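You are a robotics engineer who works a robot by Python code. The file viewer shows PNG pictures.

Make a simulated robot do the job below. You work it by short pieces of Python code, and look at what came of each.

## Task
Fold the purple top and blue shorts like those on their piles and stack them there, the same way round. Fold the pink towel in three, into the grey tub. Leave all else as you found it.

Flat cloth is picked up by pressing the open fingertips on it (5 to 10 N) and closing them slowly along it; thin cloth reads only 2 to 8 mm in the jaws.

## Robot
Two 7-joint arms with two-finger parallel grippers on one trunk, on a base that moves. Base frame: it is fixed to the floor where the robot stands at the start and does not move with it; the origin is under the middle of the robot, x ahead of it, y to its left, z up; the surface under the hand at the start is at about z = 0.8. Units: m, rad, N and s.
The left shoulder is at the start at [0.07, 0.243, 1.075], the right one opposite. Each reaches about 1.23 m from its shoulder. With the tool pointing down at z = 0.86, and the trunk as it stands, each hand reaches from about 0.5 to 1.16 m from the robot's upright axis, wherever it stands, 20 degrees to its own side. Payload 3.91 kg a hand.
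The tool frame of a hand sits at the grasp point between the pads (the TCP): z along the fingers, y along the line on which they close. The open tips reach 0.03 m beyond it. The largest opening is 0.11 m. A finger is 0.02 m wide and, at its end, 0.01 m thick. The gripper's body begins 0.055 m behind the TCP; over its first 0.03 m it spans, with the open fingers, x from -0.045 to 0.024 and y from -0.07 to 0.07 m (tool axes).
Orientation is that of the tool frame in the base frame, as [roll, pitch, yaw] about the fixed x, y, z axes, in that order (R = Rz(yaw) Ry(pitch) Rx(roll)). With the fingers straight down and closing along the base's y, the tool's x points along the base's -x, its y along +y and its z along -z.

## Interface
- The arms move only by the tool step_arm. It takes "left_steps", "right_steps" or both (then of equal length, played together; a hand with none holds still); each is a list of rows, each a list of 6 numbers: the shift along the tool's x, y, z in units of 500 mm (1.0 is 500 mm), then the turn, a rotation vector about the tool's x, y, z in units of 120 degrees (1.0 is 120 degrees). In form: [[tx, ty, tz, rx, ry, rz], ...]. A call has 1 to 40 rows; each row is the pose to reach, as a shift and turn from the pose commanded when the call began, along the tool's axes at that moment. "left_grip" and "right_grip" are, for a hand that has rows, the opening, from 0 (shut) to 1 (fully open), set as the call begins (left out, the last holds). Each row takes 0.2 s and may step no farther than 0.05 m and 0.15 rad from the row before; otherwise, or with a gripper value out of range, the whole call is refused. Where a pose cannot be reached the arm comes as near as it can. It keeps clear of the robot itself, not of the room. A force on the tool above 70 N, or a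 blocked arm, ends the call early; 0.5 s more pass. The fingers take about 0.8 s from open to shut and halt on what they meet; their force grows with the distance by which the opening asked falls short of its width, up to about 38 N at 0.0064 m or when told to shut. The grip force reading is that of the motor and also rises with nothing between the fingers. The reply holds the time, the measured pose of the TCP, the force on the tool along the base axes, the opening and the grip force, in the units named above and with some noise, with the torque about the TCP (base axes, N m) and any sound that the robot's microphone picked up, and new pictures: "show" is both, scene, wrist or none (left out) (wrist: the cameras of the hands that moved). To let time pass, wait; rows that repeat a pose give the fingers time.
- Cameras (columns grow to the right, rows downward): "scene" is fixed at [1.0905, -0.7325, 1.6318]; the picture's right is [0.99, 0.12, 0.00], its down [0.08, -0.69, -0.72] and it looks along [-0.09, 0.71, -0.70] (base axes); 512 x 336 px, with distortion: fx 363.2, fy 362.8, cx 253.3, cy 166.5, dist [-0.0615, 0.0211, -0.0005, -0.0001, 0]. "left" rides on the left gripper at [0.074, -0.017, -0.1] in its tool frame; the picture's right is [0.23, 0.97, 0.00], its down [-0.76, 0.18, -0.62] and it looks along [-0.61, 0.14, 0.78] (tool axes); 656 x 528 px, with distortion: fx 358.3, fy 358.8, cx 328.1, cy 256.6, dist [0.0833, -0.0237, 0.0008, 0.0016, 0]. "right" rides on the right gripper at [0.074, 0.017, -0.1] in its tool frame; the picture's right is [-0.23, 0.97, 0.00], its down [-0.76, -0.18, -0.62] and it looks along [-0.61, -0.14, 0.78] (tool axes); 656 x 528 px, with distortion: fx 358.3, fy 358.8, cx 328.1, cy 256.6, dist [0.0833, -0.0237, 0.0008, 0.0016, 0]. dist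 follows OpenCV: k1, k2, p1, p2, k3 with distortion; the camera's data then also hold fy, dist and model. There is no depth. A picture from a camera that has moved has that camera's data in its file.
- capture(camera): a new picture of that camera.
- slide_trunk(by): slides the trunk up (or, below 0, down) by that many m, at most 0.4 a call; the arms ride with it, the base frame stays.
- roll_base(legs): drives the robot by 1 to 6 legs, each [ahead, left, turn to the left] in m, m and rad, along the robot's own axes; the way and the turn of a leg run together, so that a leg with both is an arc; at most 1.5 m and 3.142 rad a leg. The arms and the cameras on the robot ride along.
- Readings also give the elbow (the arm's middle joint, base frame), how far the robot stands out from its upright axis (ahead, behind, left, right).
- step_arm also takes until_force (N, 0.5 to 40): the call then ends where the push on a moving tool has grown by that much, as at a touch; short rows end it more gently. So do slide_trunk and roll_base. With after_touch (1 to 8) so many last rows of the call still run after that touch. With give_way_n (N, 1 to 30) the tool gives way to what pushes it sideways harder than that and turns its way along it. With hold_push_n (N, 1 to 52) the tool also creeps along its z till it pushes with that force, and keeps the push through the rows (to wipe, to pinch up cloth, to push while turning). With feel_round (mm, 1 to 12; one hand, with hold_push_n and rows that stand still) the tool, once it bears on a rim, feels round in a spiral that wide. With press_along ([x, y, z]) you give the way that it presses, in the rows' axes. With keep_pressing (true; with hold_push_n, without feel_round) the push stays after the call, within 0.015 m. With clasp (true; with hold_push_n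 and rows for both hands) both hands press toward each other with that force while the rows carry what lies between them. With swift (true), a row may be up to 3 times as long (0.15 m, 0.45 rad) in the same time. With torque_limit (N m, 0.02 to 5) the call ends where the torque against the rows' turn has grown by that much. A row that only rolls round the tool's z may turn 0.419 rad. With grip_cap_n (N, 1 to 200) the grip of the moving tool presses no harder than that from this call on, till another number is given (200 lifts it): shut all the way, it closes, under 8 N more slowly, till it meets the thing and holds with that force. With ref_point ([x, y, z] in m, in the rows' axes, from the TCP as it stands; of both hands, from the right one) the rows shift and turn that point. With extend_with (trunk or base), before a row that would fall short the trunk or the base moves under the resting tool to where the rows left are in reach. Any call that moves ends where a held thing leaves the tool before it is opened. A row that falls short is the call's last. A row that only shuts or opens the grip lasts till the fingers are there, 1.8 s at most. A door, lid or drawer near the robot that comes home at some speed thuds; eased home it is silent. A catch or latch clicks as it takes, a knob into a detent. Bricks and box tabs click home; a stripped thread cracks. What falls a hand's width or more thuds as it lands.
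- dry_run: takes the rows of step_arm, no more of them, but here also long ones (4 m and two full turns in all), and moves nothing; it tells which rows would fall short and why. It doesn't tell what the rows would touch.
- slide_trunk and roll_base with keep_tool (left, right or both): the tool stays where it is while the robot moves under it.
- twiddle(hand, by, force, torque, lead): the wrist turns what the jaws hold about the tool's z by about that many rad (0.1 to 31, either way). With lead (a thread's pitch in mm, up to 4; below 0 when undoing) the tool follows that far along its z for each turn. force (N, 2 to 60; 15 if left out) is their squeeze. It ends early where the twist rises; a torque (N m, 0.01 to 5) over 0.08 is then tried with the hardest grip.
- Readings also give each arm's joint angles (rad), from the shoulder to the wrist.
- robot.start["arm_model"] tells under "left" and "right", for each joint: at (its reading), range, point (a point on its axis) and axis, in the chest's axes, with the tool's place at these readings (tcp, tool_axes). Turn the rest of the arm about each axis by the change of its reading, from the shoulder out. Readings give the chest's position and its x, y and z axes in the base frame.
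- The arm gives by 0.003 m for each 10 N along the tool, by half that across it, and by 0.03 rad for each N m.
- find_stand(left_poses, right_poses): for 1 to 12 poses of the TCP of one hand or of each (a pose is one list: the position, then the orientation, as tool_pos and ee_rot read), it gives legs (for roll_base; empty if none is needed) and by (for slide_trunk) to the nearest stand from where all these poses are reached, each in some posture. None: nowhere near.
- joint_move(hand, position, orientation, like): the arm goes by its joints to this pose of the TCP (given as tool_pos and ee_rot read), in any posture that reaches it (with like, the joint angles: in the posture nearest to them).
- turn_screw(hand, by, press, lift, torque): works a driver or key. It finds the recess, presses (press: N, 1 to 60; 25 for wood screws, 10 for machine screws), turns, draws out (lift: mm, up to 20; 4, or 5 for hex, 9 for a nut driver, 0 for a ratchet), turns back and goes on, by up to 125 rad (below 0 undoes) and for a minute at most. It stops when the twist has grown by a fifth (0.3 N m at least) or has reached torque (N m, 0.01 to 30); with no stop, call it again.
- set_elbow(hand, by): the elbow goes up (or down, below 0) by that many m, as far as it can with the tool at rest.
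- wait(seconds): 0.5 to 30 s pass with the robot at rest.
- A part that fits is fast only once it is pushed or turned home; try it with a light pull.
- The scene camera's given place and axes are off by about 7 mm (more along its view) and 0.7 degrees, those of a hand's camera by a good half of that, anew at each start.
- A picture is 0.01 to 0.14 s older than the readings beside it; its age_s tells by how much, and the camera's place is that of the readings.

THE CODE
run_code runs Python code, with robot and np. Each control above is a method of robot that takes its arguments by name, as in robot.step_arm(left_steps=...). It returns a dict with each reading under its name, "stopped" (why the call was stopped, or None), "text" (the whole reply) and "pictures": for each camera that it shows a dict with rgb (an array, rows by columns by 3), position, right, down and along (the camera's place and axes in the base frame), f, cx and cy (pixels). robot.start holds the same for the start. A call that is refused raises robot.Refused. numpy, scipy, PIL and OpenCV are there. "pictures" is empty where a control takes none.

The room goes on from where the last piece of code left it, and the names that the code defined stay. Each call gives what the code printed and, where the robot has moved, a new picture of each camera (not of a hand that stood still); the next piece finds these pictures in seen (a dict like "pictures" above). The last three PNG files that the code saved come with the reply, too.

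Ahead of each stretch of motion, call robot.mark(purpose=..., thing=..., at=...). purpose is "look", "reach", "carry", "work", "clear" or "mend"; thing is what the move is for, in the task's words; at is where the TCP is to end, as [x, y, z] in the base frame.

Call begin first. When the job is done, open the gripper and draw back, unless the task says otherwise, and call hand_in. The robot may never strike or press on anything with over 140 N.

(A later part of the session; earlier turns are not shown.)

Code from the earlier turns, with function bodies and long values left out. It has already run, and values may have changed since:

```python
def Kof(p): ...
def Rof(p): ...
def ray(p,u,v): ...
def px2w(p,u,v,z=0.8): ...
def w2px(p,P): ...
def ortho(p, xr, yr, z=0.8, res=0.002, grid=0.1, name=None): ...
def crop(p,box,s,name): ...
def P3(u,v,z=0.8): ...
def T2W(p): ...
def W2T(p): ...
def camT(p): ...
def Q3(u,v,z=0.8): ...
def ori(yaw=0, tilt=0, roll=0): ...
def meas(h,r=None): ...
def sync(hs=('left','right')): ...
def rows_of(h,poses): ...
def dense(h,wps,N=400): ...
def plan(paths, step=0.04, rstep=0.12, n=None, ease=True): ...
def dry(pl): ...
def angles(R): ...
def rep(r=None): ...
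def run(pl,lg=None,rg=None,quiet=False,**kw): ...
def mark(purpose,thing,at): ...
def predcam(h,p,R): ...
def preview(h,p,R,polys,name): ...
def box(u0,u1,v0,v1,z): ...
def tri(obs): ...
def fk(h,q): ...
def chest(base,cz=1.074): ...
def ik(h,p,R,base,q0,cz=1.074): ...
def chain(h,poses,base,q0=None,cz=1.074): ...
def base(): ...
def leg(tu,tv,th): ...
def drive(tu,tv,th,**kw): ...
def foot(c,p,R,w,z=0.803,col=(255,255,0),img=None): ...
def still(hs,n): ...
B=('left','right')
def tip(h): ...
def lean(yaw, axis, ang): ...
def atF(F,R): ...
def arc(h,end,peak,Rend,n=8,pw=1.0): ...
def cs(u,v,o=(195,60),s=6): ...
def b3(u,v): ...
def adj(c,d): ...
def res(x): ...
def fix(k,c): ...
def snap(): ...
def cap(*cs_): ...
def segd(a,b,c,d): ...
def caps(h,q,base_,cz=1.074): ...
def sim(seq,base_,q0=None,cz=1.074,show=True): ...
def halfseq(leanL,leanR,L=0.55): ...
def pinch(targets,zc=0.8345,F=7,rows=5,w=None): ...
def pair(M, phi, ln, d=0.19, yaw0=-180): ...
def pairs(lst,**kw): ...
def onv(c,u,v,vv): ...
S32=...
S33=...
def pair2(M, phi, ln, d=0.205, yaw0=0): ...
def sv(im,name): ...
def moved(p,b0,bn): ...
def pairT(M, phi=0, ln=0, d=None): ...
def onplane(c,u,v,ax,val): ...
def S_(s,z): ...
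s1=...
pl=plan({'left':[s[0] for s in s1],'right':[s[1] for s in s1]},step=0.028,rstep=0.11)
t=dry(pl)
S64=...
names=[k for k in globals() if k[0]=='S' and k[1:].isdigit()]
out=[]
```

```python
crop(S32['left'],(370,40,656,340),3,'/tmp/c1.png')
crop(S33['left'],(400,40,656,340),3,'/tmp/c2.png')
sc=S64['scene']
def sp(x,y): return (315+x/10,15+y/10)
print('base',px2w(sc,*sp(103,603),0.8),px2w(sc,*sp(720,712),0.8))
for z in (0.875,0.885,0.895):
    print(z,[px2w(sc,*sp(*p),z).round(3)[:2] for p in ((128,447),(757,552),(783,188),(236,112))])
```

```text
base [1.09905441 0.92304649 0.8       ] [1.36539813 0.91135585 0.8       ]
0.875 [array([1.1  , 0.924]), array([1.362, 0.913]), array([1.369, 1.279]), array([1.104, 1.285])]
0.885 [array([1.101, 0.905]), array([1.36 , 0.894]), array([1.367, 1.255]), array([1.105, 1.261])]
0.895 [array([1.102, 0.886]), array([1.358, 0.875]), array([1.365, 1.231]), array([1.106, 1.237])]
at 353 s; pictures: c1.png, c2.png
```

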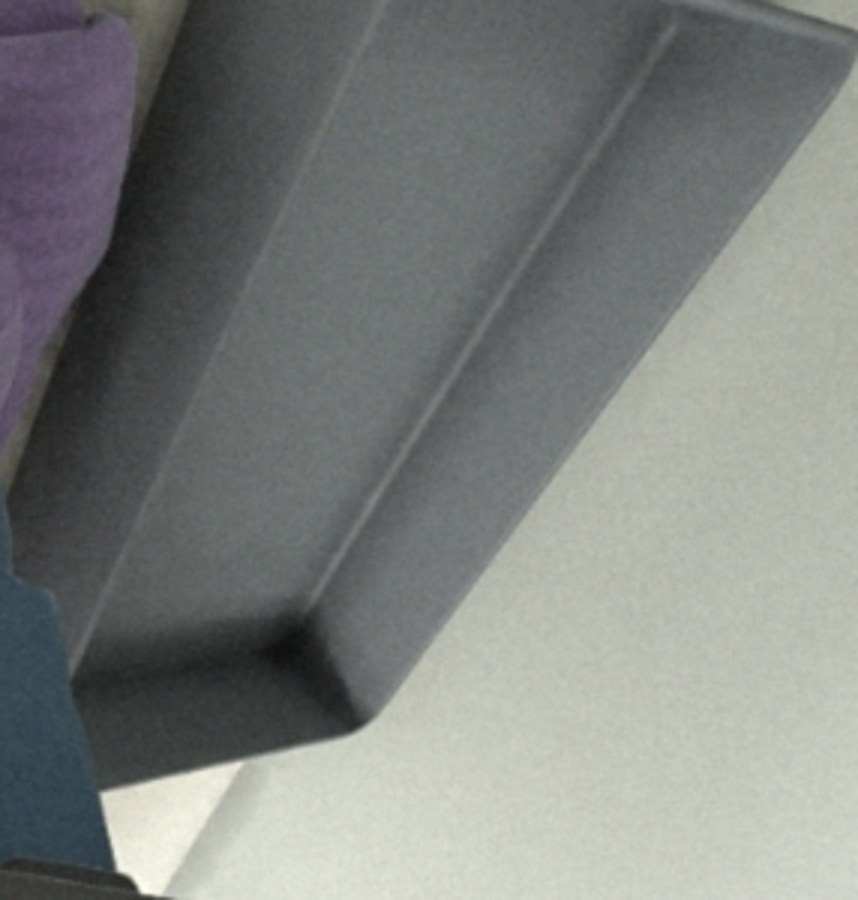

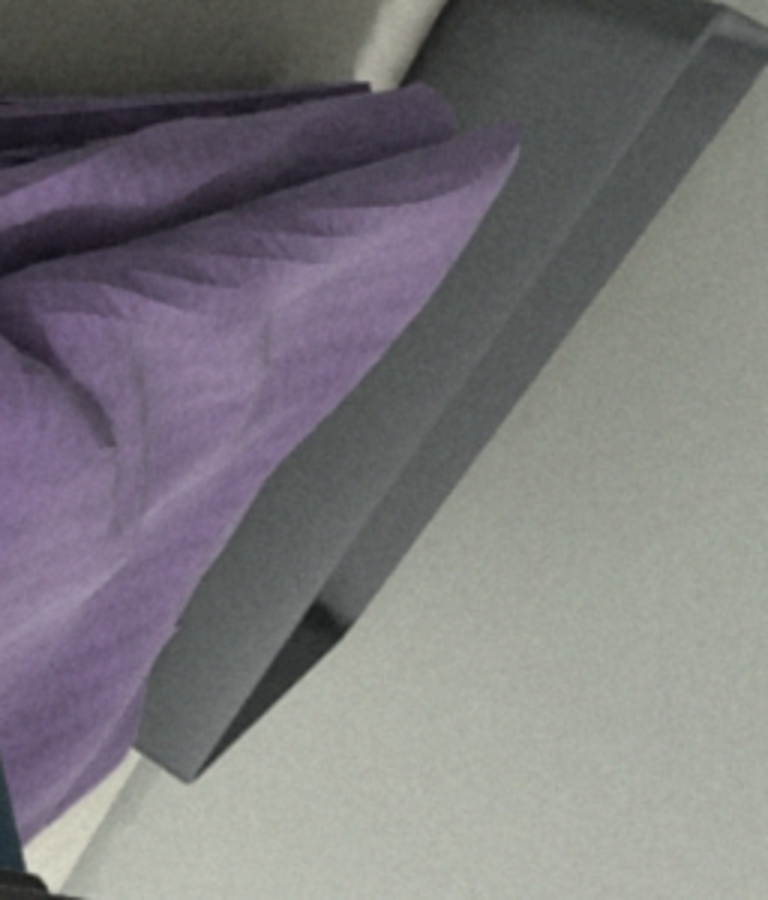

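```python
a=lambda x,y:(370+x/3,40+y/3); b=lambda x,y:(400+x/3,40+y/3)
print('far right',tri([(sc,*sp(755,550)),(S32['left'],*a(368,725)),(S33['left'],*b(348,630))]))
print('near right',tri([(sc,*sp(130,447)),(S33['left'],*b(190,783))]))
print('near left',tri([(sc,*sp(238,115)),(S33['left'],*b(722,8))]))
print('far left',tri([(sc,*sp(780,192)),(S32['left'],*a(862,45))]))
print('floor far',px2w(S32['left'],*a(308,615),0.805),px2w(S32['left'],*a(675,25),0.805))
```

```text
far right (array([1.36099485, 0.91014115, 0.87842267]), [0.001, 0.0003, 0.0012])
near right (array([1.10109482, 0.9134204 , 0.88054322]), [0.0003, 0.0003])
near left (array([1.10569014, 1.27284803, 0.87894096]), [0.0001, 0.0001])
far left (array([1.3668578 , 1.26768987, 0.87648011]), [0.001, 0.001])
floor far [1.36818961 0.93466542 0.805     ] [1.36712492 1.25816161 0.805     ]
at 353 s; pictures: none, as the robot has not moved
```

```python
cl=px2w(S64['left'],289,36,0.807); cr=px2w(S64['right'],292,184,0.807); print(cl,cr)
for (x,y) in ((283,75),(275,140),(265,200),(252,290)): print(px2w(S64['left'],x,y,0.807).round(4))
for (x,y) in ((275,125),(255,65),(235,0)): print(px2w(S64['right'],x,y,0.807).round(4))
print('far',px2w(S64['left'],576,122,0.807),px2w(S64['right'],573,126,0.807))
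dT=0.222
for b in ((0.28,0.85,0),(0.28,0.85,8),(0.28,0.80,12),(0.28,0.88,-5)):
    print(b)
    _=sim([pairT((1.15,b[1],1.1),b[2],10),pairT((1.28,1.091,1.08),-0.8,20),pairT((1.32,1.091,0.94),-0.8,20),pairT((1.19,1.091,0.822),-0.8,20),pairT((1.15,1.091,0.95),-0.8,10)],b)
```

```text
[0.95454326 0.33179477 0.807     ] [0.96465751 0.03329215 0.807     ]
[0.9551 0.3111 0.807 ]
[0.9577 0.2702 0.807 ]
[0.9588 0.2217 0.807 ]
[0.9636 0.1229 0.807 ]
[0.9641 0.0765 0.807 ]
[0.962  0.1119 0.807 ]
[0.9611 0.1427 0.807 ]
far [1.14537688 0.33464528 0.807     ] [1.15397729 0.03821478 0.807     ]
(0.28, 0.85, 0)
  err 0.000 0.00 clear 0.069 vmax 1.40 elbL [0.77 1.32 1.33] elbR [0.75 0.39 1.37] qL [ 2.2  0.5 -2.   1.5  2.  -1.4 -0.7] qR [ 2.2  0.5 -2.1  1.5 -1.1  1.3 -0.7]
  err 0.000 0.00 clear 0.069 vmax 1.48 elbL [0.75 1.4  1.27] elbR [0.84 0.64 1.31] qL [ 2.1  0.7 -2.   1.2  1.8 -1.3 -1.1] qR [ 2.1 -0.  -2.1  1.  -1.1  1.2 -0.7]
  err 0.000 0.00 clear 0.069 vmax 1.47 elbL [0.78 1.39 1.21] elbR [0.87 0.66 1.23] qL [ 1.9  0.6 -2.1  1.2  1.8 -1.1 -1.1] qR [ 1.9 -0.  -2.2  0.9 -1.2  1.1 -0.7]
  err 0.000 0.00 clear 0.069 vmax 1.55 elbL [0.72 1.47 1.19] elbR [0.86 0.62 1.26] qL [ 1.9  0.8 -2.2  1.6  1.5 -1.  -0.8] qR [ 2.   0.  -2.3  1.4 -1.4  0.9 -0.3]
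  err 0.000 0.00 clear 0.069 vmax 1.55 elbL [0.7  1.47 1.24] elbR [0.84 0.58 1.31] qL [ 2.1  0.8 -2.1  1.6  1.8 -1.3 -0.9] qR [ 2.1  0.1 -2.1  1.4 -1.1  1.2 -0.5]
(0.28, 0.85, 8)
  err 0.000 0.00 clear 0.069 vmax 1.38 elbL [0.74 1.3  1.34] elbR [0.78 0.38 1.35] qL [ 2.1  0.3 -2.   1.4  2.  -1.4 -0.6] qR [ 2.3  0.6 -2.2  1.6 -1.1  1.3 -0.8]
  err 0.000 0.00 clear 0.069 vmax 1.46 elbL [0.74 1.38 1.27] elbR [0.86 0.62 1.33] qL [ 2.   0.5 -2.   1.1  1.9 -1.2 -1.1] qR [ 2.1  0.2 -2.2  1.1 -1.2  1.2 -0.6]
  err 0.000 0.00 clear 0.069 vmax 1.44 elbL [0.77 1.36 1.2 ] elbR [0.89 0.64 1.25] qL [ 1.9  0.4 -2.   1.   1.8 -1.1 -1.2] qR [ 2.   0.2 -2.2  1.1 -1.2  1.1 -0.6]
  err 0.000 0.00 clear 0.069 vmax 1.53 elbL [0.71 1.45 1.19] elbR [0.89 0.6  1.27] qL [ 1.9  0.6 -2.1  1.5  1.6 -0.9 -0.8] qR [ 2.   0.2 -2.3  1.5 -1.4  0.9 -0.2]
  err 0.000 0.00 clear 0.069 vmax 1.53 elbL [0.69 1.45 1.25] elbR [0.87 0.57 1.32] qL [ 2.   0.6 -2.1  1.5  1.8 -1.2 -1. ] qR [ 2.1  0.3 -2.2  1.5 -1.2  1.2 -0.4]
(0.28, 0.8, 12)
  err 0.000 0.00 clear 0.069 vmax 1.32 elbL [0.73 1.24 1.35] elbR [0.79 0.32 1.34] qL [ 2.1  0.2 -1.9  1.4  2.  -1.4 -0.5] qR [ 2.3  0.7 -2.2  1.6 -1.2  1.3 -0.9]
  err 0.000 0.00 clear 0.069 vmax 1.41 elbL [0.72 1.33 1.26] elbR [0.88 0.6  1.33] qL [ 2.   0.4 -2.   1.   1.9 -1.3 -1.2] qR [ 2.1  0.2 -2.2  1.1 -1.2  1.2 -0.6]
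  err 0.000 0.00 clear 0.069 vmax 1.39 elbL [0.76 1.31 1.19] elbR [0.91 0.62 1.25] qL [ 1.8  0.4 -2.   0.9  1.9 -1.1 -1.3] qR [ 2.   0.2 -2.2  1.  -1.2  1.1 -0.6]
  err 0.000 0.00 clear 0.069 vmax 1.49 elbL [0.69 1.41 1.18] elbR [0.91 0.59 1.27] qL [ 1.8  0.6 -2.1  1.4  1.6 -0.9 -1. ] qR [ 2.   0.2 -2.3  1.5 -1.4  0.9 -0.2]
  err 0.000 0.00 clear 0.069 vmax 1.49 elbL [0.67 1.41 1.24] elbR [0.88 0.56 1.31] qL [ 2.   0.6 -2.   1.4  1.8 -1.2 -1.1] qR [ 2.1  0.3 -2.2  1.5 -1.2  1.2 -0.3]
(0.28, 0.88, -5)
  err 0.000 0.00 clear 0.069 vmax 1.44 elbL [0.78 1.36 1.32] elbR [0.74 0.44 1.37] qL [ 2.2  0.6 -2.   1.5  1.9 -1.4 -0.7] qR [ 2.2  0.4 -2.1  1.5 -1.1  1.3 -0.7]
  err 0.000 0.00 clear 0.069 vmax 1.51 elbL [0.76 1.43 1.28] elbR [0.82 0.66 1.31] qL [ 2.1  0.8 -2.1  1.3  1.8 -1.3 -1. ] qR [ 2.  -0.1 -2.1  0.9 -1.1  1.2 -0.8]
  err 0.000 0.00 clear 0.069 vmax 1.50 elbL [0.8  1.42 1.22] elbR [0.85 0.68 1.22] qL [ 2.   0.7 -2.1  1.3  1.7 -1.1 -1. ] qR [ 1.9 -0.1 -2.1  0.8 -1.2  1.1 -0.8]
  err 0.000 0.00 clear 0.069 vmax 1.58 elbL [0.74 1.5  1.19] elbR [0.84 0.63 1.25] qL [ 1.9  0.9 -2.2  1.7  1.5 -1.  -0.7] qR [ 2.  -0.  -2.2  1.3 -1.3  0.9 -0.4]
  err 0.000 0.00 clear 0.069 vmax 1.58 elbL [0.72 1.5  1.23] elbR [0.82 0.6  1.31] qL [ 2.1  0.9 -2.1  1.7  1.7 -1.3 -0.8] qR [ 2.   0.  -2.1  1.3 -1.1  1.2 -0.5]
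at 353 s; pictures: none, as the robot has not moved
```

```python
res=[]
for bu in (0.24,0.29):
  for bv in (0.5,0.58,0.66,0.74):
    for bh in (5,15,25,32):
        b=(bu,bv,bh)
        M0=moved((1.0,0.19,1.1),base(),b)
        rows,q=sim([pairT(M0,bh,0),pairT((1.26,1.091,1.08),-0.8,18),pairT((1.31,1.091,0.94),-0.8,18),pairT((1.19,1.091,0.822),-0.8,18),pairT((1.16,1.091,0.93),-0.8,14)],b,show=False)
        res.append((b,rows[:,0].max().round(3),rows[:,1].max().round(2),rows[:,2].min().round(3),rows[:,3].round(2)))
for x in res:
    if x[1]<0.01: print(x)
```

```text
((0.24, 0.66, 15), np.float64(0.0), np.float64(0.0), np.float64(0.069), array([1.34, 1.31, 1.31, 1.35, 1.36]))
((0.24, 0.74, 5), np.float64(0.0), np.float64(0.0), np.float64(0.069), array([1.35, 1.37, 1.34, 1.44, 1.45]))
((0.24, 0.74, 15), np.float64(0.0), np.float64(0.0), np.float64(0.069), array([1.42, 1.32, 1.31, 1.41, 1.42]))
((0.29, 0.58, 15), np.float64(0.0), np.float64(0.0), np.float64(0.069), array([1.26, 1.31, 1.31, 1.32, 1.33]))
((0.29, 0.66, 5), np.float64(0.0), np.float64(0.0), np.float64(0.069), array([1.27, 1.35, 1.33, 1.42, 1.42]))
((0.29, 0.66, 15), np.float64(0.0), np.float64(0.0), np.float64(0.069), array([1.34, 1.31, 1.31, 1.39, 1.4 ]))
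((0.29, 0.66, 25), np.float64(0.0), np.float64(0.0), np.float64(0.069), array([1.39, 1.31, 1.31, 1.35, 1.36]))
((0.29, 0.74, 5), np.float64(0.0), np.float64(0.0), np.float64(0.069), array([1.35, 1.41, 1.39, 1.47, 1.48]))
((0.29, 0.74, 15), np.float64(0.0), np.float64(0.0), np.float64(0.069), array([1.42, 1.38, 1.35, 1.45, 1.46]))
((0.29, 0.74, 25), np.float64(0.0), np.float64(0.0), np.float64(0.069), array([1.47, 1.32, 1.31, 1.41, 1.42]))
((0.29, 0.74, 32), np.float64(0.005), np.float64(0.01), np.float64(0.068), array([1.49, 1.31, 1.31, 1.38, 1.39]))
at 353 s; pictures: none, as the robot has not moved
```

```python
ph=2.1; dT=0.227
Mg=np.array([0.985,0.1835])
mark('reach','pink towel',(0.977,0.297,0.837))
Lp,Rp=pairT((*Mg,0.85),ph,7)
pl=plan({'left':[Lp],'right':[Rp]},step=0.03)
r=run(pl,lg=0.51,rg=0.51,quiet=True)
S65=cap('left','right')
Lg,Rg=pairT((*Mg,0.804),ph,7); print(Lg[0],Rg[0])
sv(foot(S65['right'],Rg[0],Rg[1],0.056,z=0.805),'fr')
sv(foot(S65['left'],Lg[0],Lg[1],0.056,z=0.805),'fl')
rep()
```

```text
[0.97718731 0.2967898  0.83377638] [0.98550544 0.06994225 0.83377638]
t 354.8 stopped None base [0.201 0.198] -0.7 out [0.83, 0.27, 0.6, 0.59] chest z 1.0689
  left [0.977  0.2969 0.8803] [-88.1  -0.    6.7] F [ 0.  -0.2  0.9] w 0.0559 gf 0.0 elb [0.71 0.7  1.26] q [ 2.02  0.58 -2.14  1.86  1.74 -1.13 -0.36]
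  right [0.9846 0.0708 0.8775] [-87.5   0.5   7. ] F [0.9 1.2 0. ] w 0.0559 gf 0.1 elb [ 0.7  -0.31  1.28] q [ 2.07  0.55 -2.22  1.84 -1.36  1.07 -0.49]
  * left joints allow a turn about the tool's z of [2.618, -3.491]
  * right joints allow a turn about the tool's z of [3.665, -2.443]
at 355 s; pictures: scene, right, left, fr.png, fl.png
```

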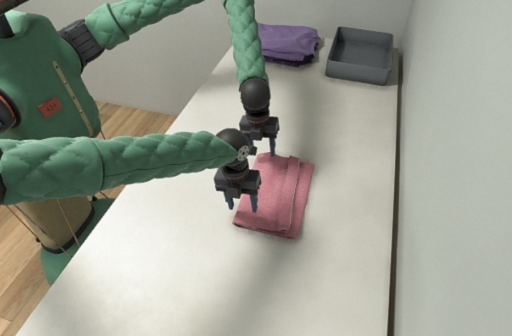

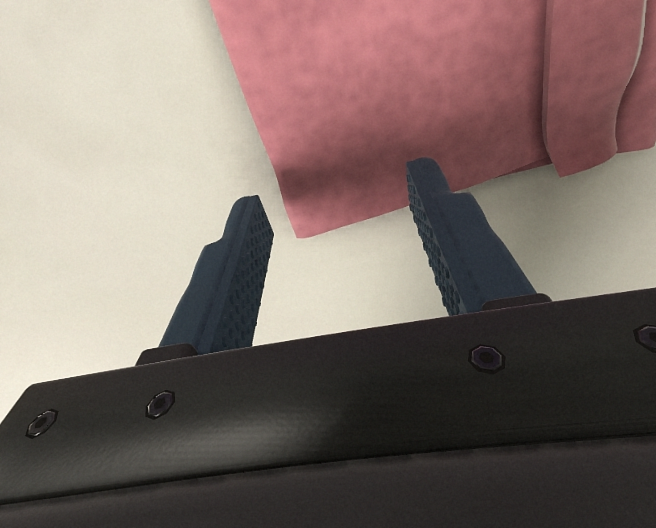

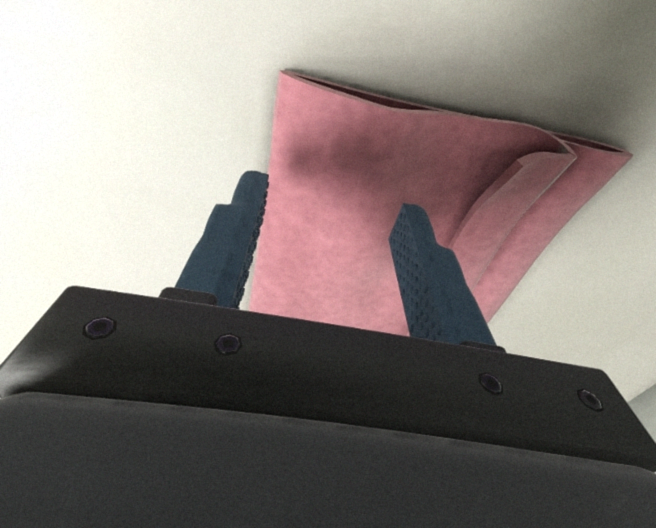

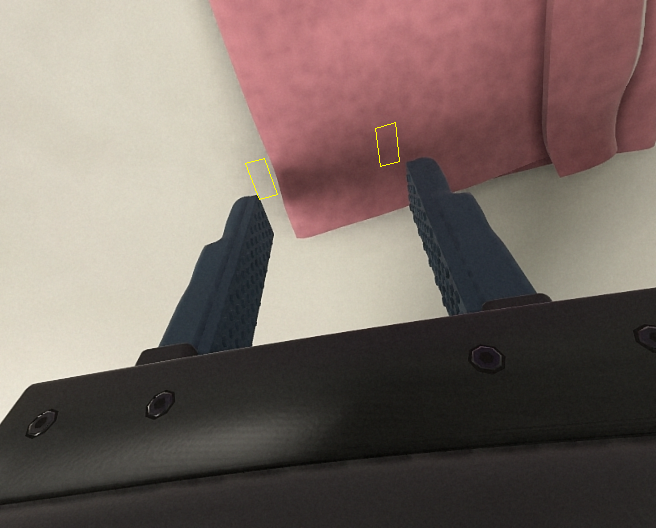

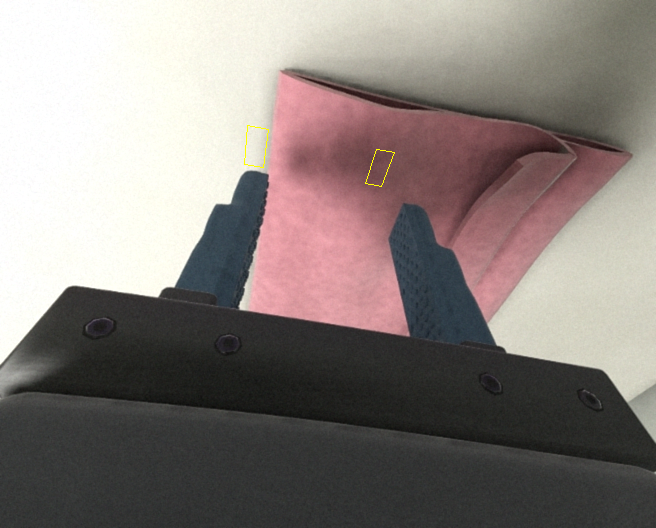

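```python
r=pinch({'left':(Lg[0][:2]+np.array([0.001,0]),Lg[1]),'right':(Rg[0][:2],Rg[1])},zc=0.8375,F=7)
```

```text
{'left': (array([0.9781, 0.2963, 0.8365]), [-1.5, 0.8, 6.2]), 'right': (array([0.9854, 0.07  , 0.8353]), [0.5, 0.3, 5.8])}
t 361.0 stopped None base [0.201 0.198] -0.7 out [0.84, 0.27, 0.6, 0.6] chest z 1.0691
  left [0.9784 0.2965 0.8373] [-88.    0.2   7.2] F [ 1.6 -0.9  7.4] w 0.0189 gf 6.2 elb [0.72 0.7  1.23] q [ 1.96  0.57 -2.16  1.85  1.67 -1.09 -0.34]
  right [0.9863 0.0706 0.8375] [-87.5   0.2   7.7] F [3.1 1.3 8. ] w 0.0211 gf 6.9 elb [ 0.71 -0.32  1.24] q [ 1.98  0.57 -2.18  1.83 -1.46  1.07 -0.46]
  * left_mean force [1.27, -1.25, 7.51]
  * right_mean force [3.1, 0.81, 8.18]
  * left joints allow a turn about the tool's z of [2.618, -3.491]
  * right joints allow a turn about the tool's z of [3.491, -2.443]
at 361 s; pictures: scene, right, left
```

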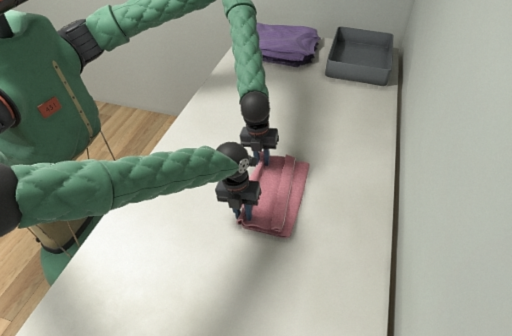

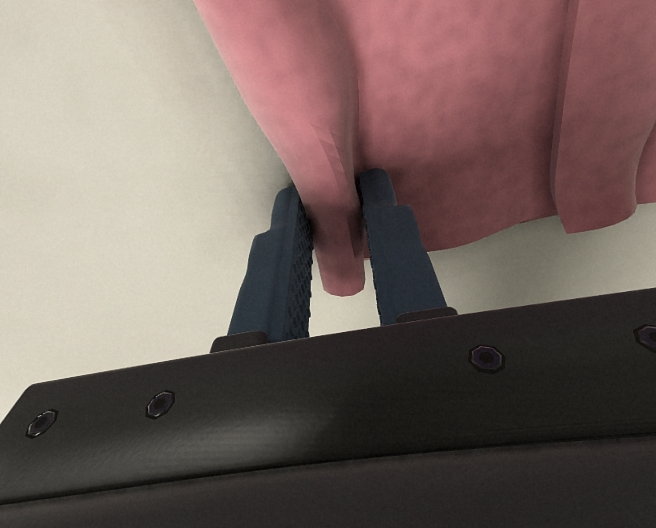

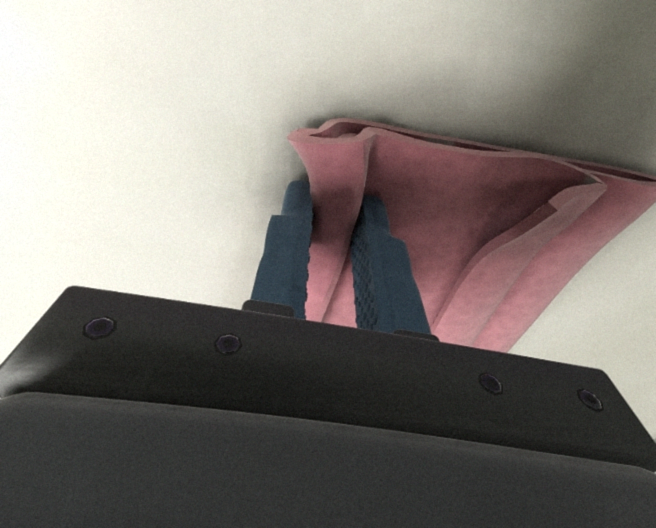

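```python
r=run(still(B,2),lg=0,rg=0,grip_cap_n=200)
dT=0.224
mark('carry','pink towel',(1.18,1.091,0.85))
s1=[pairT((0.987,0.1835,0.83),2.1,7),pairT((1.02,0.1835,0.93),2.1,6),pairT((1.05,0.185,1.08),1,5)]
pl=plan({'left':[s[0] for s in s1],'right':[s[1] for s in s1]},step=0.028)
t=dry(pl); print(t,len(pl['left']))
if 'fall short' not in t:
    r=run(pl)
    S66=cap('scene','left','right')
    crop(S66['scene'],(220,80,340,230),6,'/tmp/c1.png')
```

```text
t 362.3 stopped None base [0.201 0.198] -0.7 out [0.84, 0.27, 0.6, 0.6] chest z 1.0691
  left [0.978  0.2966 0.838 ] [-87.8   0.2   7.2] F [-0.2 -1.   8.9] w 0.0129 gf 37.1 elb [0.72 0.7  1.23] q [ 1.96  0.57 -2.15  1.85  1.67 -1.09 -0.33]
  right [0.9862 0.0709 0.838 ] [-87.4   0.4   7.7] F [2.7 1.8 7.7] w 0.0125 gf 37.0 elb [ 0.71 -0.32  1.24] q [ 1.98  0.56 -2.18  1.83 -1.46  1.07 -0.46]
  * left_mean force [-0.01, -0.81, 8.39]
  * right_mean force [3.13, 1.04, 7.97]
  * left joints allow a turn about the tool's z of [2.618, -3.491]
  * right joints allow a turn about the tool's z of [3.491, -2.443]
every row is in reach 13
t 365.4 stopped None base [0.201 0.198] -0.7 out [0.9, 0.27, 0.58, 0.58] chest z 1.0698
  left [1.0469 0.2956 1.1071] [-88.6  -0.3   4.5] F [-0.1 -0.2  0.3] w 0.0116 gf 31.8 elb [0.69 0.67 1.33] q [ 2.16  0.52 -1.99  1.56  2.   -1.44 -0.62]
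  right [1.0506 0.0722 1.1069] [-89.    0.2   4.7] F [ 0.7  1.  -0.4] w 0.0119 gf 35.2 elb [ 0.68 -0.29  1.33] q [ 2.17  0.52 -2.01  1.54 -1.13  1.43 -0.7 ]
  * left joints allow a turn about the tool's z of [2.443, -3.84]
  * right joints allow a turn about the tool's z of [3.84, -2.269]
at 366 s; pictures: scene, right, left, c1.png
```

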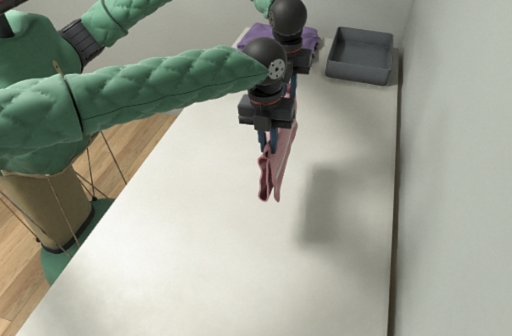

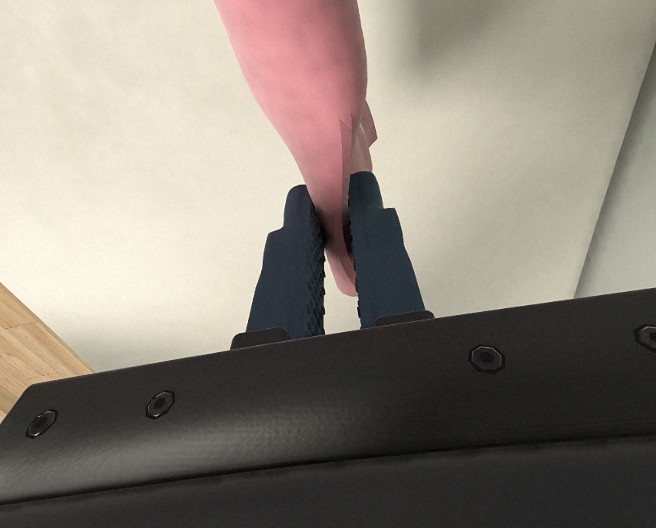

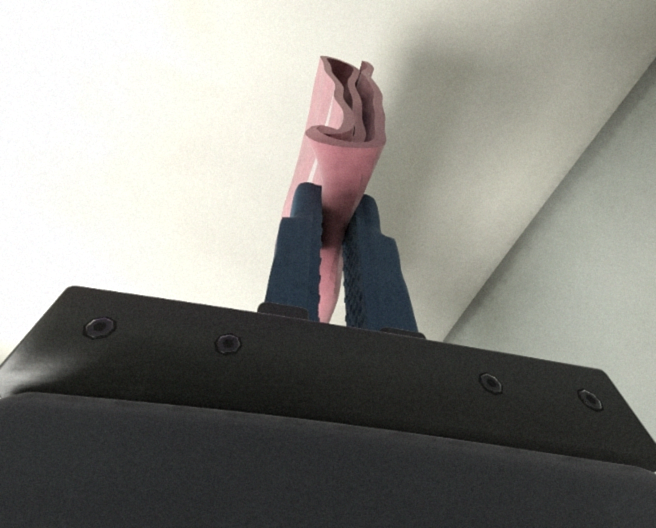

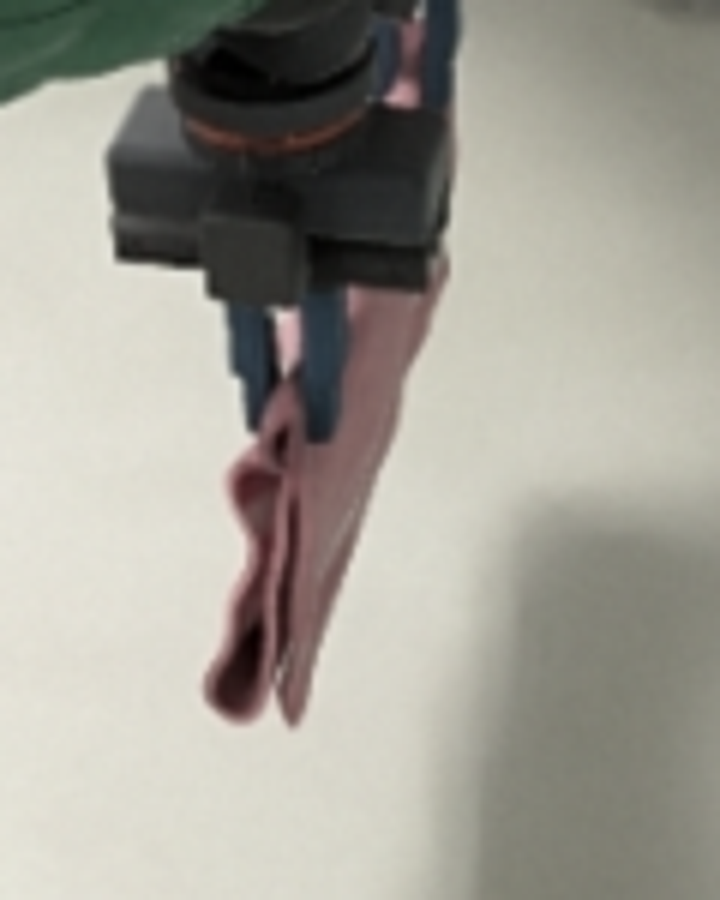

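```python
sc=S66['scene']
def onplane(c,u,v,ax_,val):
    dv=ray(c,u,v); o=np.array(c['position']); return o+dv*(val-o[ax_])/dv[ax_]
print('fold bottom',onplane(sc,220+235/6,80+722/6,1,0.036),'flap',onplane(sc,220+292/6,80+728/6,1,0.036),'near fold',onplane(sc,220+235/6,80+470/6,1,0.036),'apex',onplane(sc,220+290/6,80+375/6,1,0.036))
b=(0.285,0.60,12); M0=moved((1.05,0.185,1.08),base(),b); print(M0)
seq=[pairT(M0,13.7,5),pairT((1.22,0.98,1.08),4,12),pairT((1.29,1.091,1.06),-0.8,16),pairT((1.31,1.091,0.96),-0.8,18),pairT((1.18,1.091,0.822),-0.8,18),pairT((1.16,1.091,0.93),-0.8,14)]
rows,_=sim(seq,b)
if rows[:,0].max()<0.002 and rows[:,3].max()<1.37:
    r=drive(*b)
    s1=seq[1:3]
    pl=plan({'left':[s[0] for s in s1],'right':[s[1] for s in s1]},step=0.03)
    t=dry(pl); print(t,len(pl['left']))
    if 'fall short' not in t:
        r=run(pl)
        S67=cap('scene','left','right')
```

```text
fold bottom [1.04486502 0.036      0.93928601] flap [1.06911713 0.036      0.94356086] near fold [1.04344108 0.036      1.08214548] apex [1.06292044 0.036      1.13292853]
[1.11617092 0.77352907 1.08      ]
  err 0.000 0.00 clear 0.071 vmax 1.25 elbL [0.66 1.17 1.32] elbR [0.86 0.23 1.33] qL [ 2.1  0.5 -2.   1.5  2.  -1.4 -0.6] qR [ 2.1  0.5 -2.   1.5 -1.1  1.4 -0.7]
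  err 0.000 0.00 clear 0.071 vmax 1.27 elbL [0.68 1.19 1.27] elbR [0.89 0.46 1.3 ] qL [ 2.   0.6 -2.   1.1  1.9 -1.4 -1.2] qR [ 2.   0.1 -2.   1.  -1.2  1.4 -0.6]
  err 0.000 0.00 clear 0.071 vmax 1.31 elbL [0.74 1.14 1.22] elbR [0.85 0.66 1.2 ] qL [ 1.9  0.4 -1.9  0.6  1.9 -1.4 -1.6] qR [ 1.8 -0.3 -2.   0.3 -1.2  1.5 -0.8]
  err 0.000 0.00 clear 0.071 vmax 1.31 elbL [0.75 1.15 1.17] elbR [0.87 0.65 1.16] qL [ 1.8  0.4 -1.9  0.7  1.9 -1.2 -1.6] qR [ 1.8 -0.3 -2.1  0.4 -1.2  1.3 -0.7]
  err 0.000 0.00 clear 0.071 vmax 1.36 elbL [0.63 1.28 1.15] elbR [0.9  0.56 1.2 ] qL [ 1.8  0.8 -2.   1.3  1.8 -1.  -1.3] qR [ 1.8 -0.1 -2.2  1.1 -1.3  1.1 -0.2]
  err 0.000 0.00 clear 0.071 vmax 1.36 elbL [0.62 1.28 1.2 ] elbR [0.89 0.54 1.25] qL [ 1.9  0.8 -2.   1.3  1.8 -1.2 -1.4] qR [ 1.9 -0.  -2.1  1.1 -1.2  1.2 -0.3]
t 370.6 stopped None base [0.284 0.595] 11.7 out [0.9, 0.27, 0.58, 0.58] chest z 1.0699
  left [1.0861 0.8761 1.1078] [-76.1  -0.4   4.6] F [ 0.3 -0.5  0.2] w 0.0115 gf 32.1 elb [0.66 1.17 1.33] q [ 2.16  0.52 -1.99  1.56  2.   -1.44 -0.62]
  right [1.139  0.6586 1.1066] [-76.6  -0.    4.4] F [0.5 0.7 0. ] w 0.0115 gf 33.4 elb [0.85 0.22 1.33] q [ 2.16  0.52 -2.01  1.54 -1.13  1.43 -0.7 ]
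every row is in reach 15
t 374.3 stopped None base [0.284 0.594] 11.7 out [1.15, 0.27, 0.55, 0.32] chest z 1.0695
  left [1.2836 1.2052 1.0867] [-90.4   0.3  15.9] F [ 0.1 -0.5  0.3] w 0.0112 gf 30.3 elb [0.72 1.16 1.22] q [ 1.9   0.47 -1.91  0.7   1.9  -1.39 -1.59]
  right [1.2792 0.9803 1.0879] [-90.3   0.5  15.6] F [ 0.4  1.3 -0.2] w 0.0111 gf 31.8 elb [0.86 0.63 1.22] q [ 1.9  -0.23 -2.01  0.43 -1.19  1.47 -0.73]
  * left joints allow a turn about the tool's z of [1.222, -4.712]
  * right joints allow a turn about the tool's z of [0.349, 0.0]
at 375 s; pictures: scene, right, left
```

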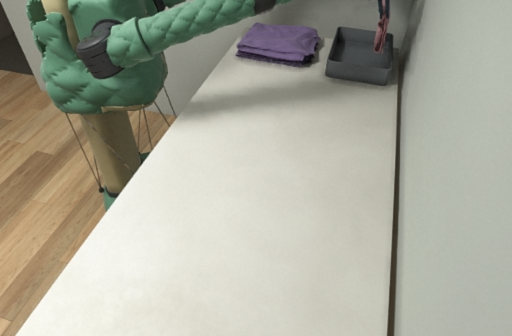

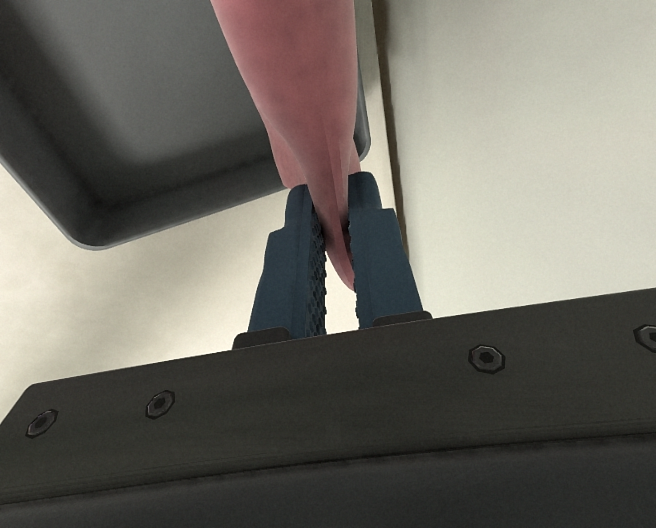

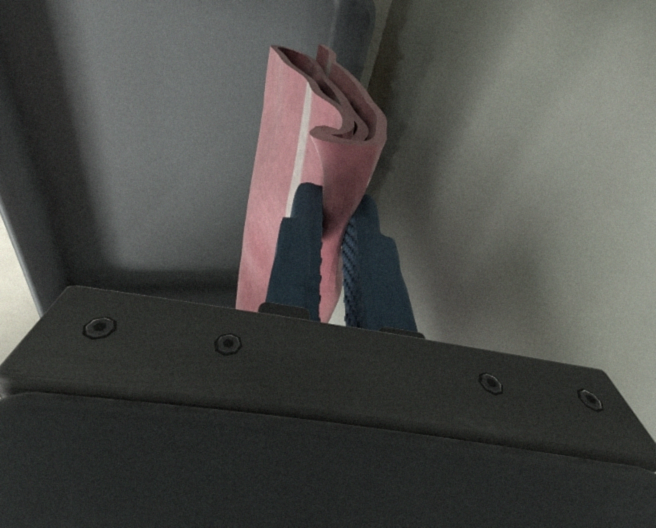

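```python
ortho(S67['right'],(1.05,1.42),(0.85,1.15),z=0.879,res=0.0006,grid=0.05,name='/tmp/or.png')
ortho(S67['left'],(1.05,1.42),(0.88,1.32),z=0.879,res=0.0007,grid=0.05,name='/tmp/ol.png')
crop(S67['scene'],(315,0,410,95),8,'/tmp/c1.png')
print('L bottom',px2w(S67['left'],272,46,0.92),px2w(S67['left'],325,46,0.92))
print('R bottom',px2w(S67['right'],288,188,0.92),px2w(S67['right'],360,172,0.92))
seq=[pairT((1.31,1.091,0.97),-0.8,16),pairT((1.295,1.091,0.94),-0.8,18),pairT((1.24,1.091,0.88),-0.8,18),pairT((1.18,1.091,0.825),-0.8,18)]
pl=plan({'left':[s[0] for s in seq],'right':[s[1] for s in seq]},step=0.025); print(dry(pl))
```

```text
L bottom [1.28597815 1.23222974 0.92      ] [1.32010191 1.2383082  0.92      ]
R bottom [1.27628398 0.9264166  0.92      ] [1.3369469  0.91818803 0.92      ]
right hand would fall short: row 1, 2, 3, 4 (row 1: the arm is stretched; short by 0.01 m and 0.0 rad; another posture of the arm reaches the last pose; with extend_with the robot looks for a place from which the rows are in reach)
at 376 s; pictures: scene, or.png, ol.png, c1.png
```

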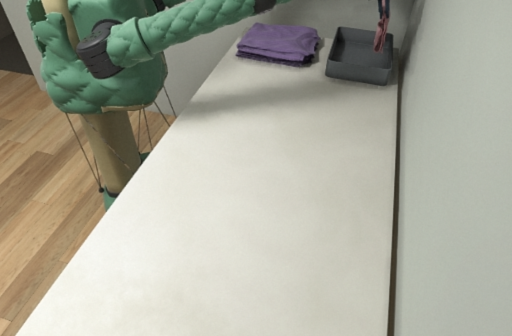

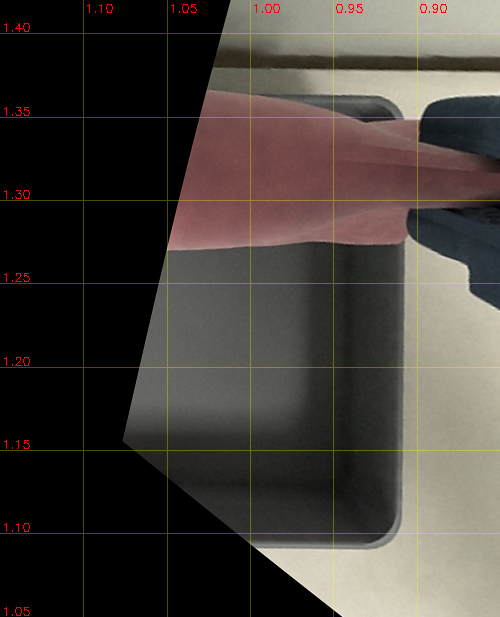

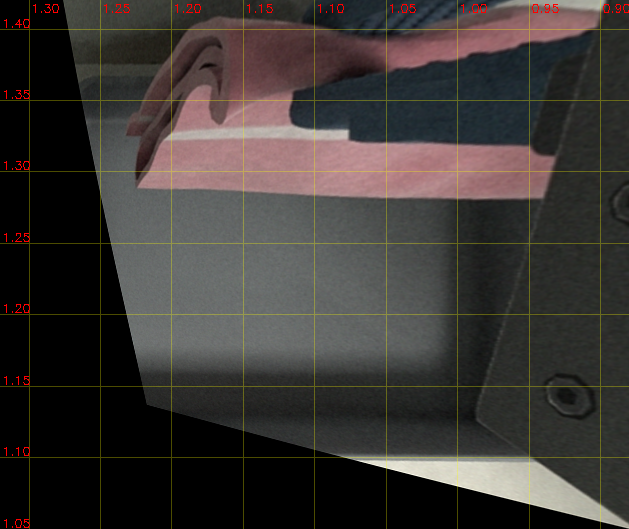

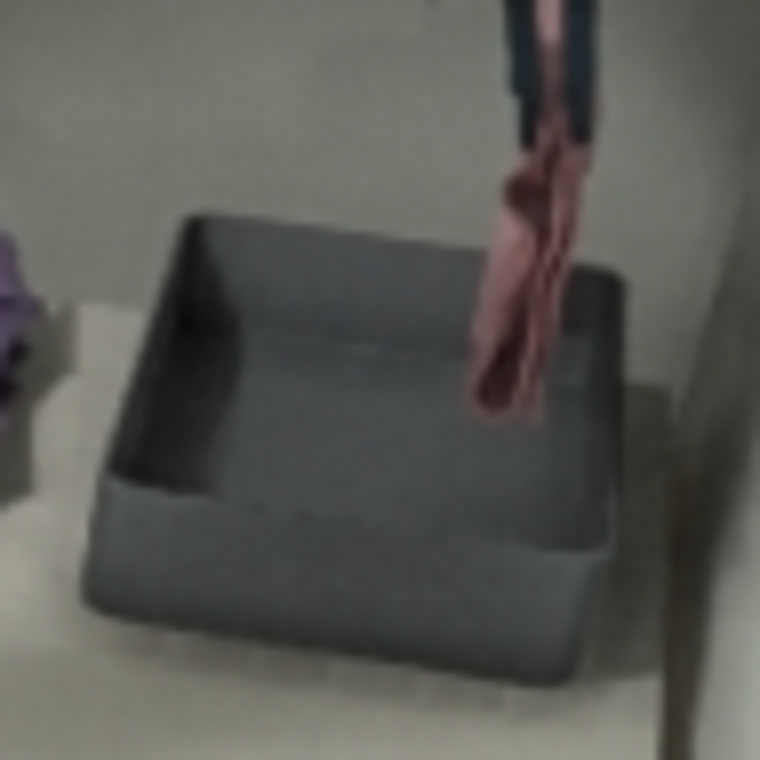

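```python
Vb=1.096
seq=[pairT((1.293,Vb,1.02),-0.5,23),pairT((1.31,Vb,0.962),-0.5,29),pairT((1.288,Vb,0.93),-0.5,28),pairT((1.245,Vb,0.887),-0.5,23),pairT((1.207,Vb,0.847),-0.5,15),pairT((1.188,Vb,0.826),-0.5,10)]
rows,_=sim(seq,base())
pl=plan({'left':[s[0] for s in seq],'right':[s[1] for s in seq]},step=0.022,rstep=0.08)
t=dry(pl); print(t,len(pl['left']))
if 'fall short' not in t and rows[:,3].max()<1.385:
    r=run(pl)
    S68=cap('scene','left','right')
    crop(S68['scene'],(315,0,410,95),8,'/tmp/c1.png')
```

```text
err 0.000 0.00 clear 0.071 vmax 1.32 elbL [0.71 1.18 1.2 ] elbR [0.86 0.62 1.21] qL [ 1.8  0.5 -1.9  0.8  1.9 -1.2 -1.6] qR [ 1.9 -0.2 -2.1  0.5 -1.3  1.3 -0.6]
  err 0.000 0.00 clear 0.071 vmax 1.32 elbL [0.7  1.2  1.17] elbR [0.87 0.61 1.19] qL [ 1.8  0.6 -1.9  0.9  1.8 -1.  -1.5] qR [ 1.8 -0.2 -2.1  0.6 -1.4  1.2 -0.5]
  err 0.000 0.00 clear 0.071 vmax 1.32 elbL [0.69 1.22 1.16] elbR [0.88 0.59 1.2 ] qL [ 1.8  0.6 -1.9  1.   1.8 -1.  -1.5] qR [ 1.8 -0.2 -2.1  0.7 -1.4  1.1 -0.5]
  err 0.000 0.00 clear 0.071 vmax 1.32 elbL [0.66 1.24 1.15] elbR [0.89 0.58 1.2 ] qL [ 1.8  0.7 -2.   1.1  1.8 -1.  -1.4] qR [ 1.8 -0.1 -2.1  0.9 -1.3  1.1 -0.4]
  err 0.000 0.00 clear 0.071 vmax 1.33 elbL [0.66 1.25 1.15] elbR [0.9  0.57 1.18] qL [ 1.8  0.7 -2.   1.1  1.8 -1.1 -1.4] qR [ 1.8 -0.1 -2.1  0.9 -1.3  1.2 -0.4]
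  err 0.000 0.00 clear 0.071 vmax 1.33 elbL [0.66 1.25 1.14] elbR [0.9  0.57 1.16] qL [ 1.8  0.7 -2.   1.1  1.8 -1.2 -1.4] qR [ 1.8 -0.1 -2.1  0.9 -1.2  1.2 -0.4]
every row is in reach 15
t 379.9 stopped None base [0.284 0.594] 11.7 out [1.06, 0.27, 0.67, 0.31] chest z 1.0704
  left [1.1842 1.2095 0.8547] [-90.3   0.4  10.1] F [ 0.3 -0.1  2.2] w 0.0108 gf 29.2 elb [0.65 1.26 1.15] q [ 1.8   0.71 -2.04  1.16  1.83 -1.17 -1.39]
  right [1.1827 0.9856 0.8544] [-90.4   0.2   9.8] F [1.1 0.9 0.8] w 0.0106 gf 30.1 elb [0.9  0.56 1.17] q [ 1.79 -0.08 -2.07  0.97 -1.25  1.22 -0.38]
  * left joints allow a turn about the tool's z of [1.571, -4.538]
  * right joints allow a turn about the tool's z of [3.491, -2.618]
at 380 s; pictures: scene, right, left, c1.png
```

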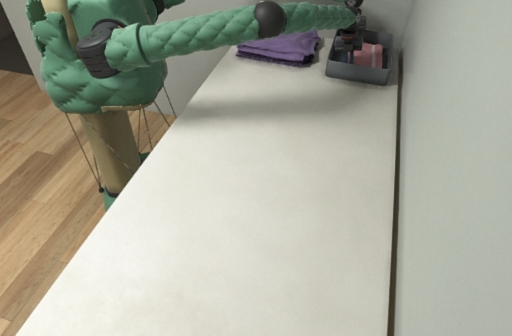

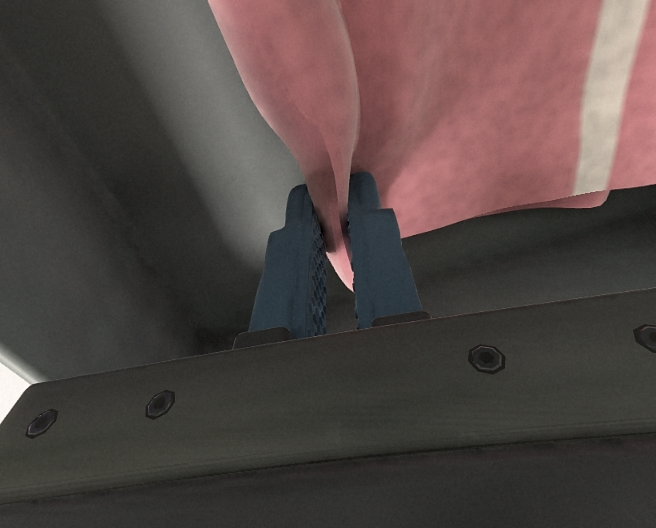

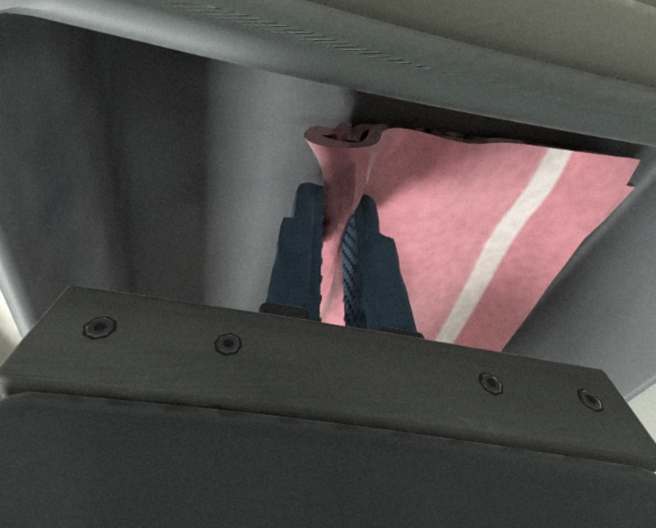

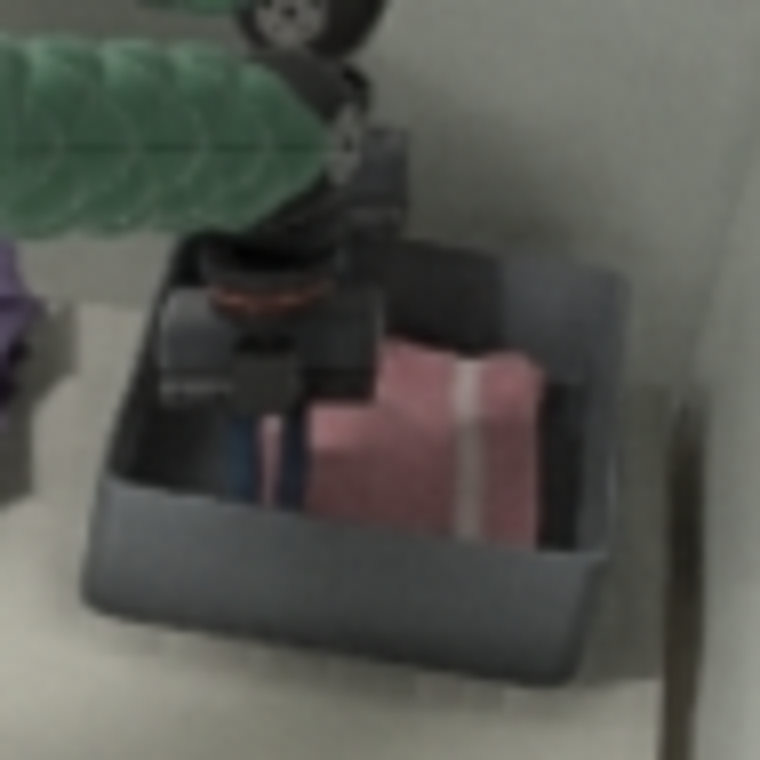

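```python
print('L flap',px2w(S68['left'],640,160,0.818).round(3),'L fold',px2w(S68['left'],633,186,0.812).round(3),'L stripe',px2w(S68['left'],560,150,0.818).round(3))
print('R fold',px2w(S68['right'],607,205,0.812).round(3),'R stripe',px2w(S68['right'],590,193,0.818).round(3))
mark('clear','pink towel',(1.19,Vb,1.0))
seq=[pairT((1.186,Vb,0.831),-0.5,-4)]
pl=plan({'left':[s[0] for s in seq],'right':[s[1] for s in seq]},n=3,ease=False)
t=dry(pl); print(t)
if 'fall short' not in t:
    r=run(pl,quiet=True)
    r=run(still(B,3),lg=0.5,rg=0.5,quiet=True)
    seq=[pairT((1.182,Vb,0.87),-0.5,0),pairT((1.19,Vb,0.96),-0.5,4)]
    pl=plan({'left':[s[0] for s in seq],'right':[s[1] for s in seq]},step=0.028)
    t=dry(pl); print(t)
    if 'fall short' not in t:
        r=run(pl)
        S69=cap('scene','left','right')
        crop(S69['scene'],(315,0,410,95),8,'/tmp/c1.png')
```

```text
L flap [1.332 1.245 0.818] L fold [1.349 1.23  0.812] L stripe [1.288 1.244 0.818]
R fold [1.323 0.929 0.812] R stripe [1.307 0.945 0.818]
every row is in reach
every row is in reach
t 385.3 stopped None base [0.284 0.594] 11.7 out [1.07, 0.27, 0.64, 0.31] chest z 1.0701
  left [1.1896 1.2084 0.9887] [-90.8   0.    3.8] F [-0.5 -0.2  0.5] w 0.0554 gf 0.0 elb [0.66 1.23 1.21] q [ 1.91  0.64 -2.01  1.04  1.91 -1.44 -1.46]
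  right [1.1873 0.9843 0.9893] [-90.7  -0.    3.9] F [0.6 0.8 0.2] w 0.0546 gf 0.0 elb [0.89 0.56 1.22] q [ 1.88 -0.08 -1.96  0.86 -1.14  1.44 -0.49]
  * left joints allow a turn about the tool's z of [1.396, -4.538]
  * right joints allow a turn about the tool's z of [3.665, -2.443]
at 385 s; pictures: scene, right, left, c1.png
```

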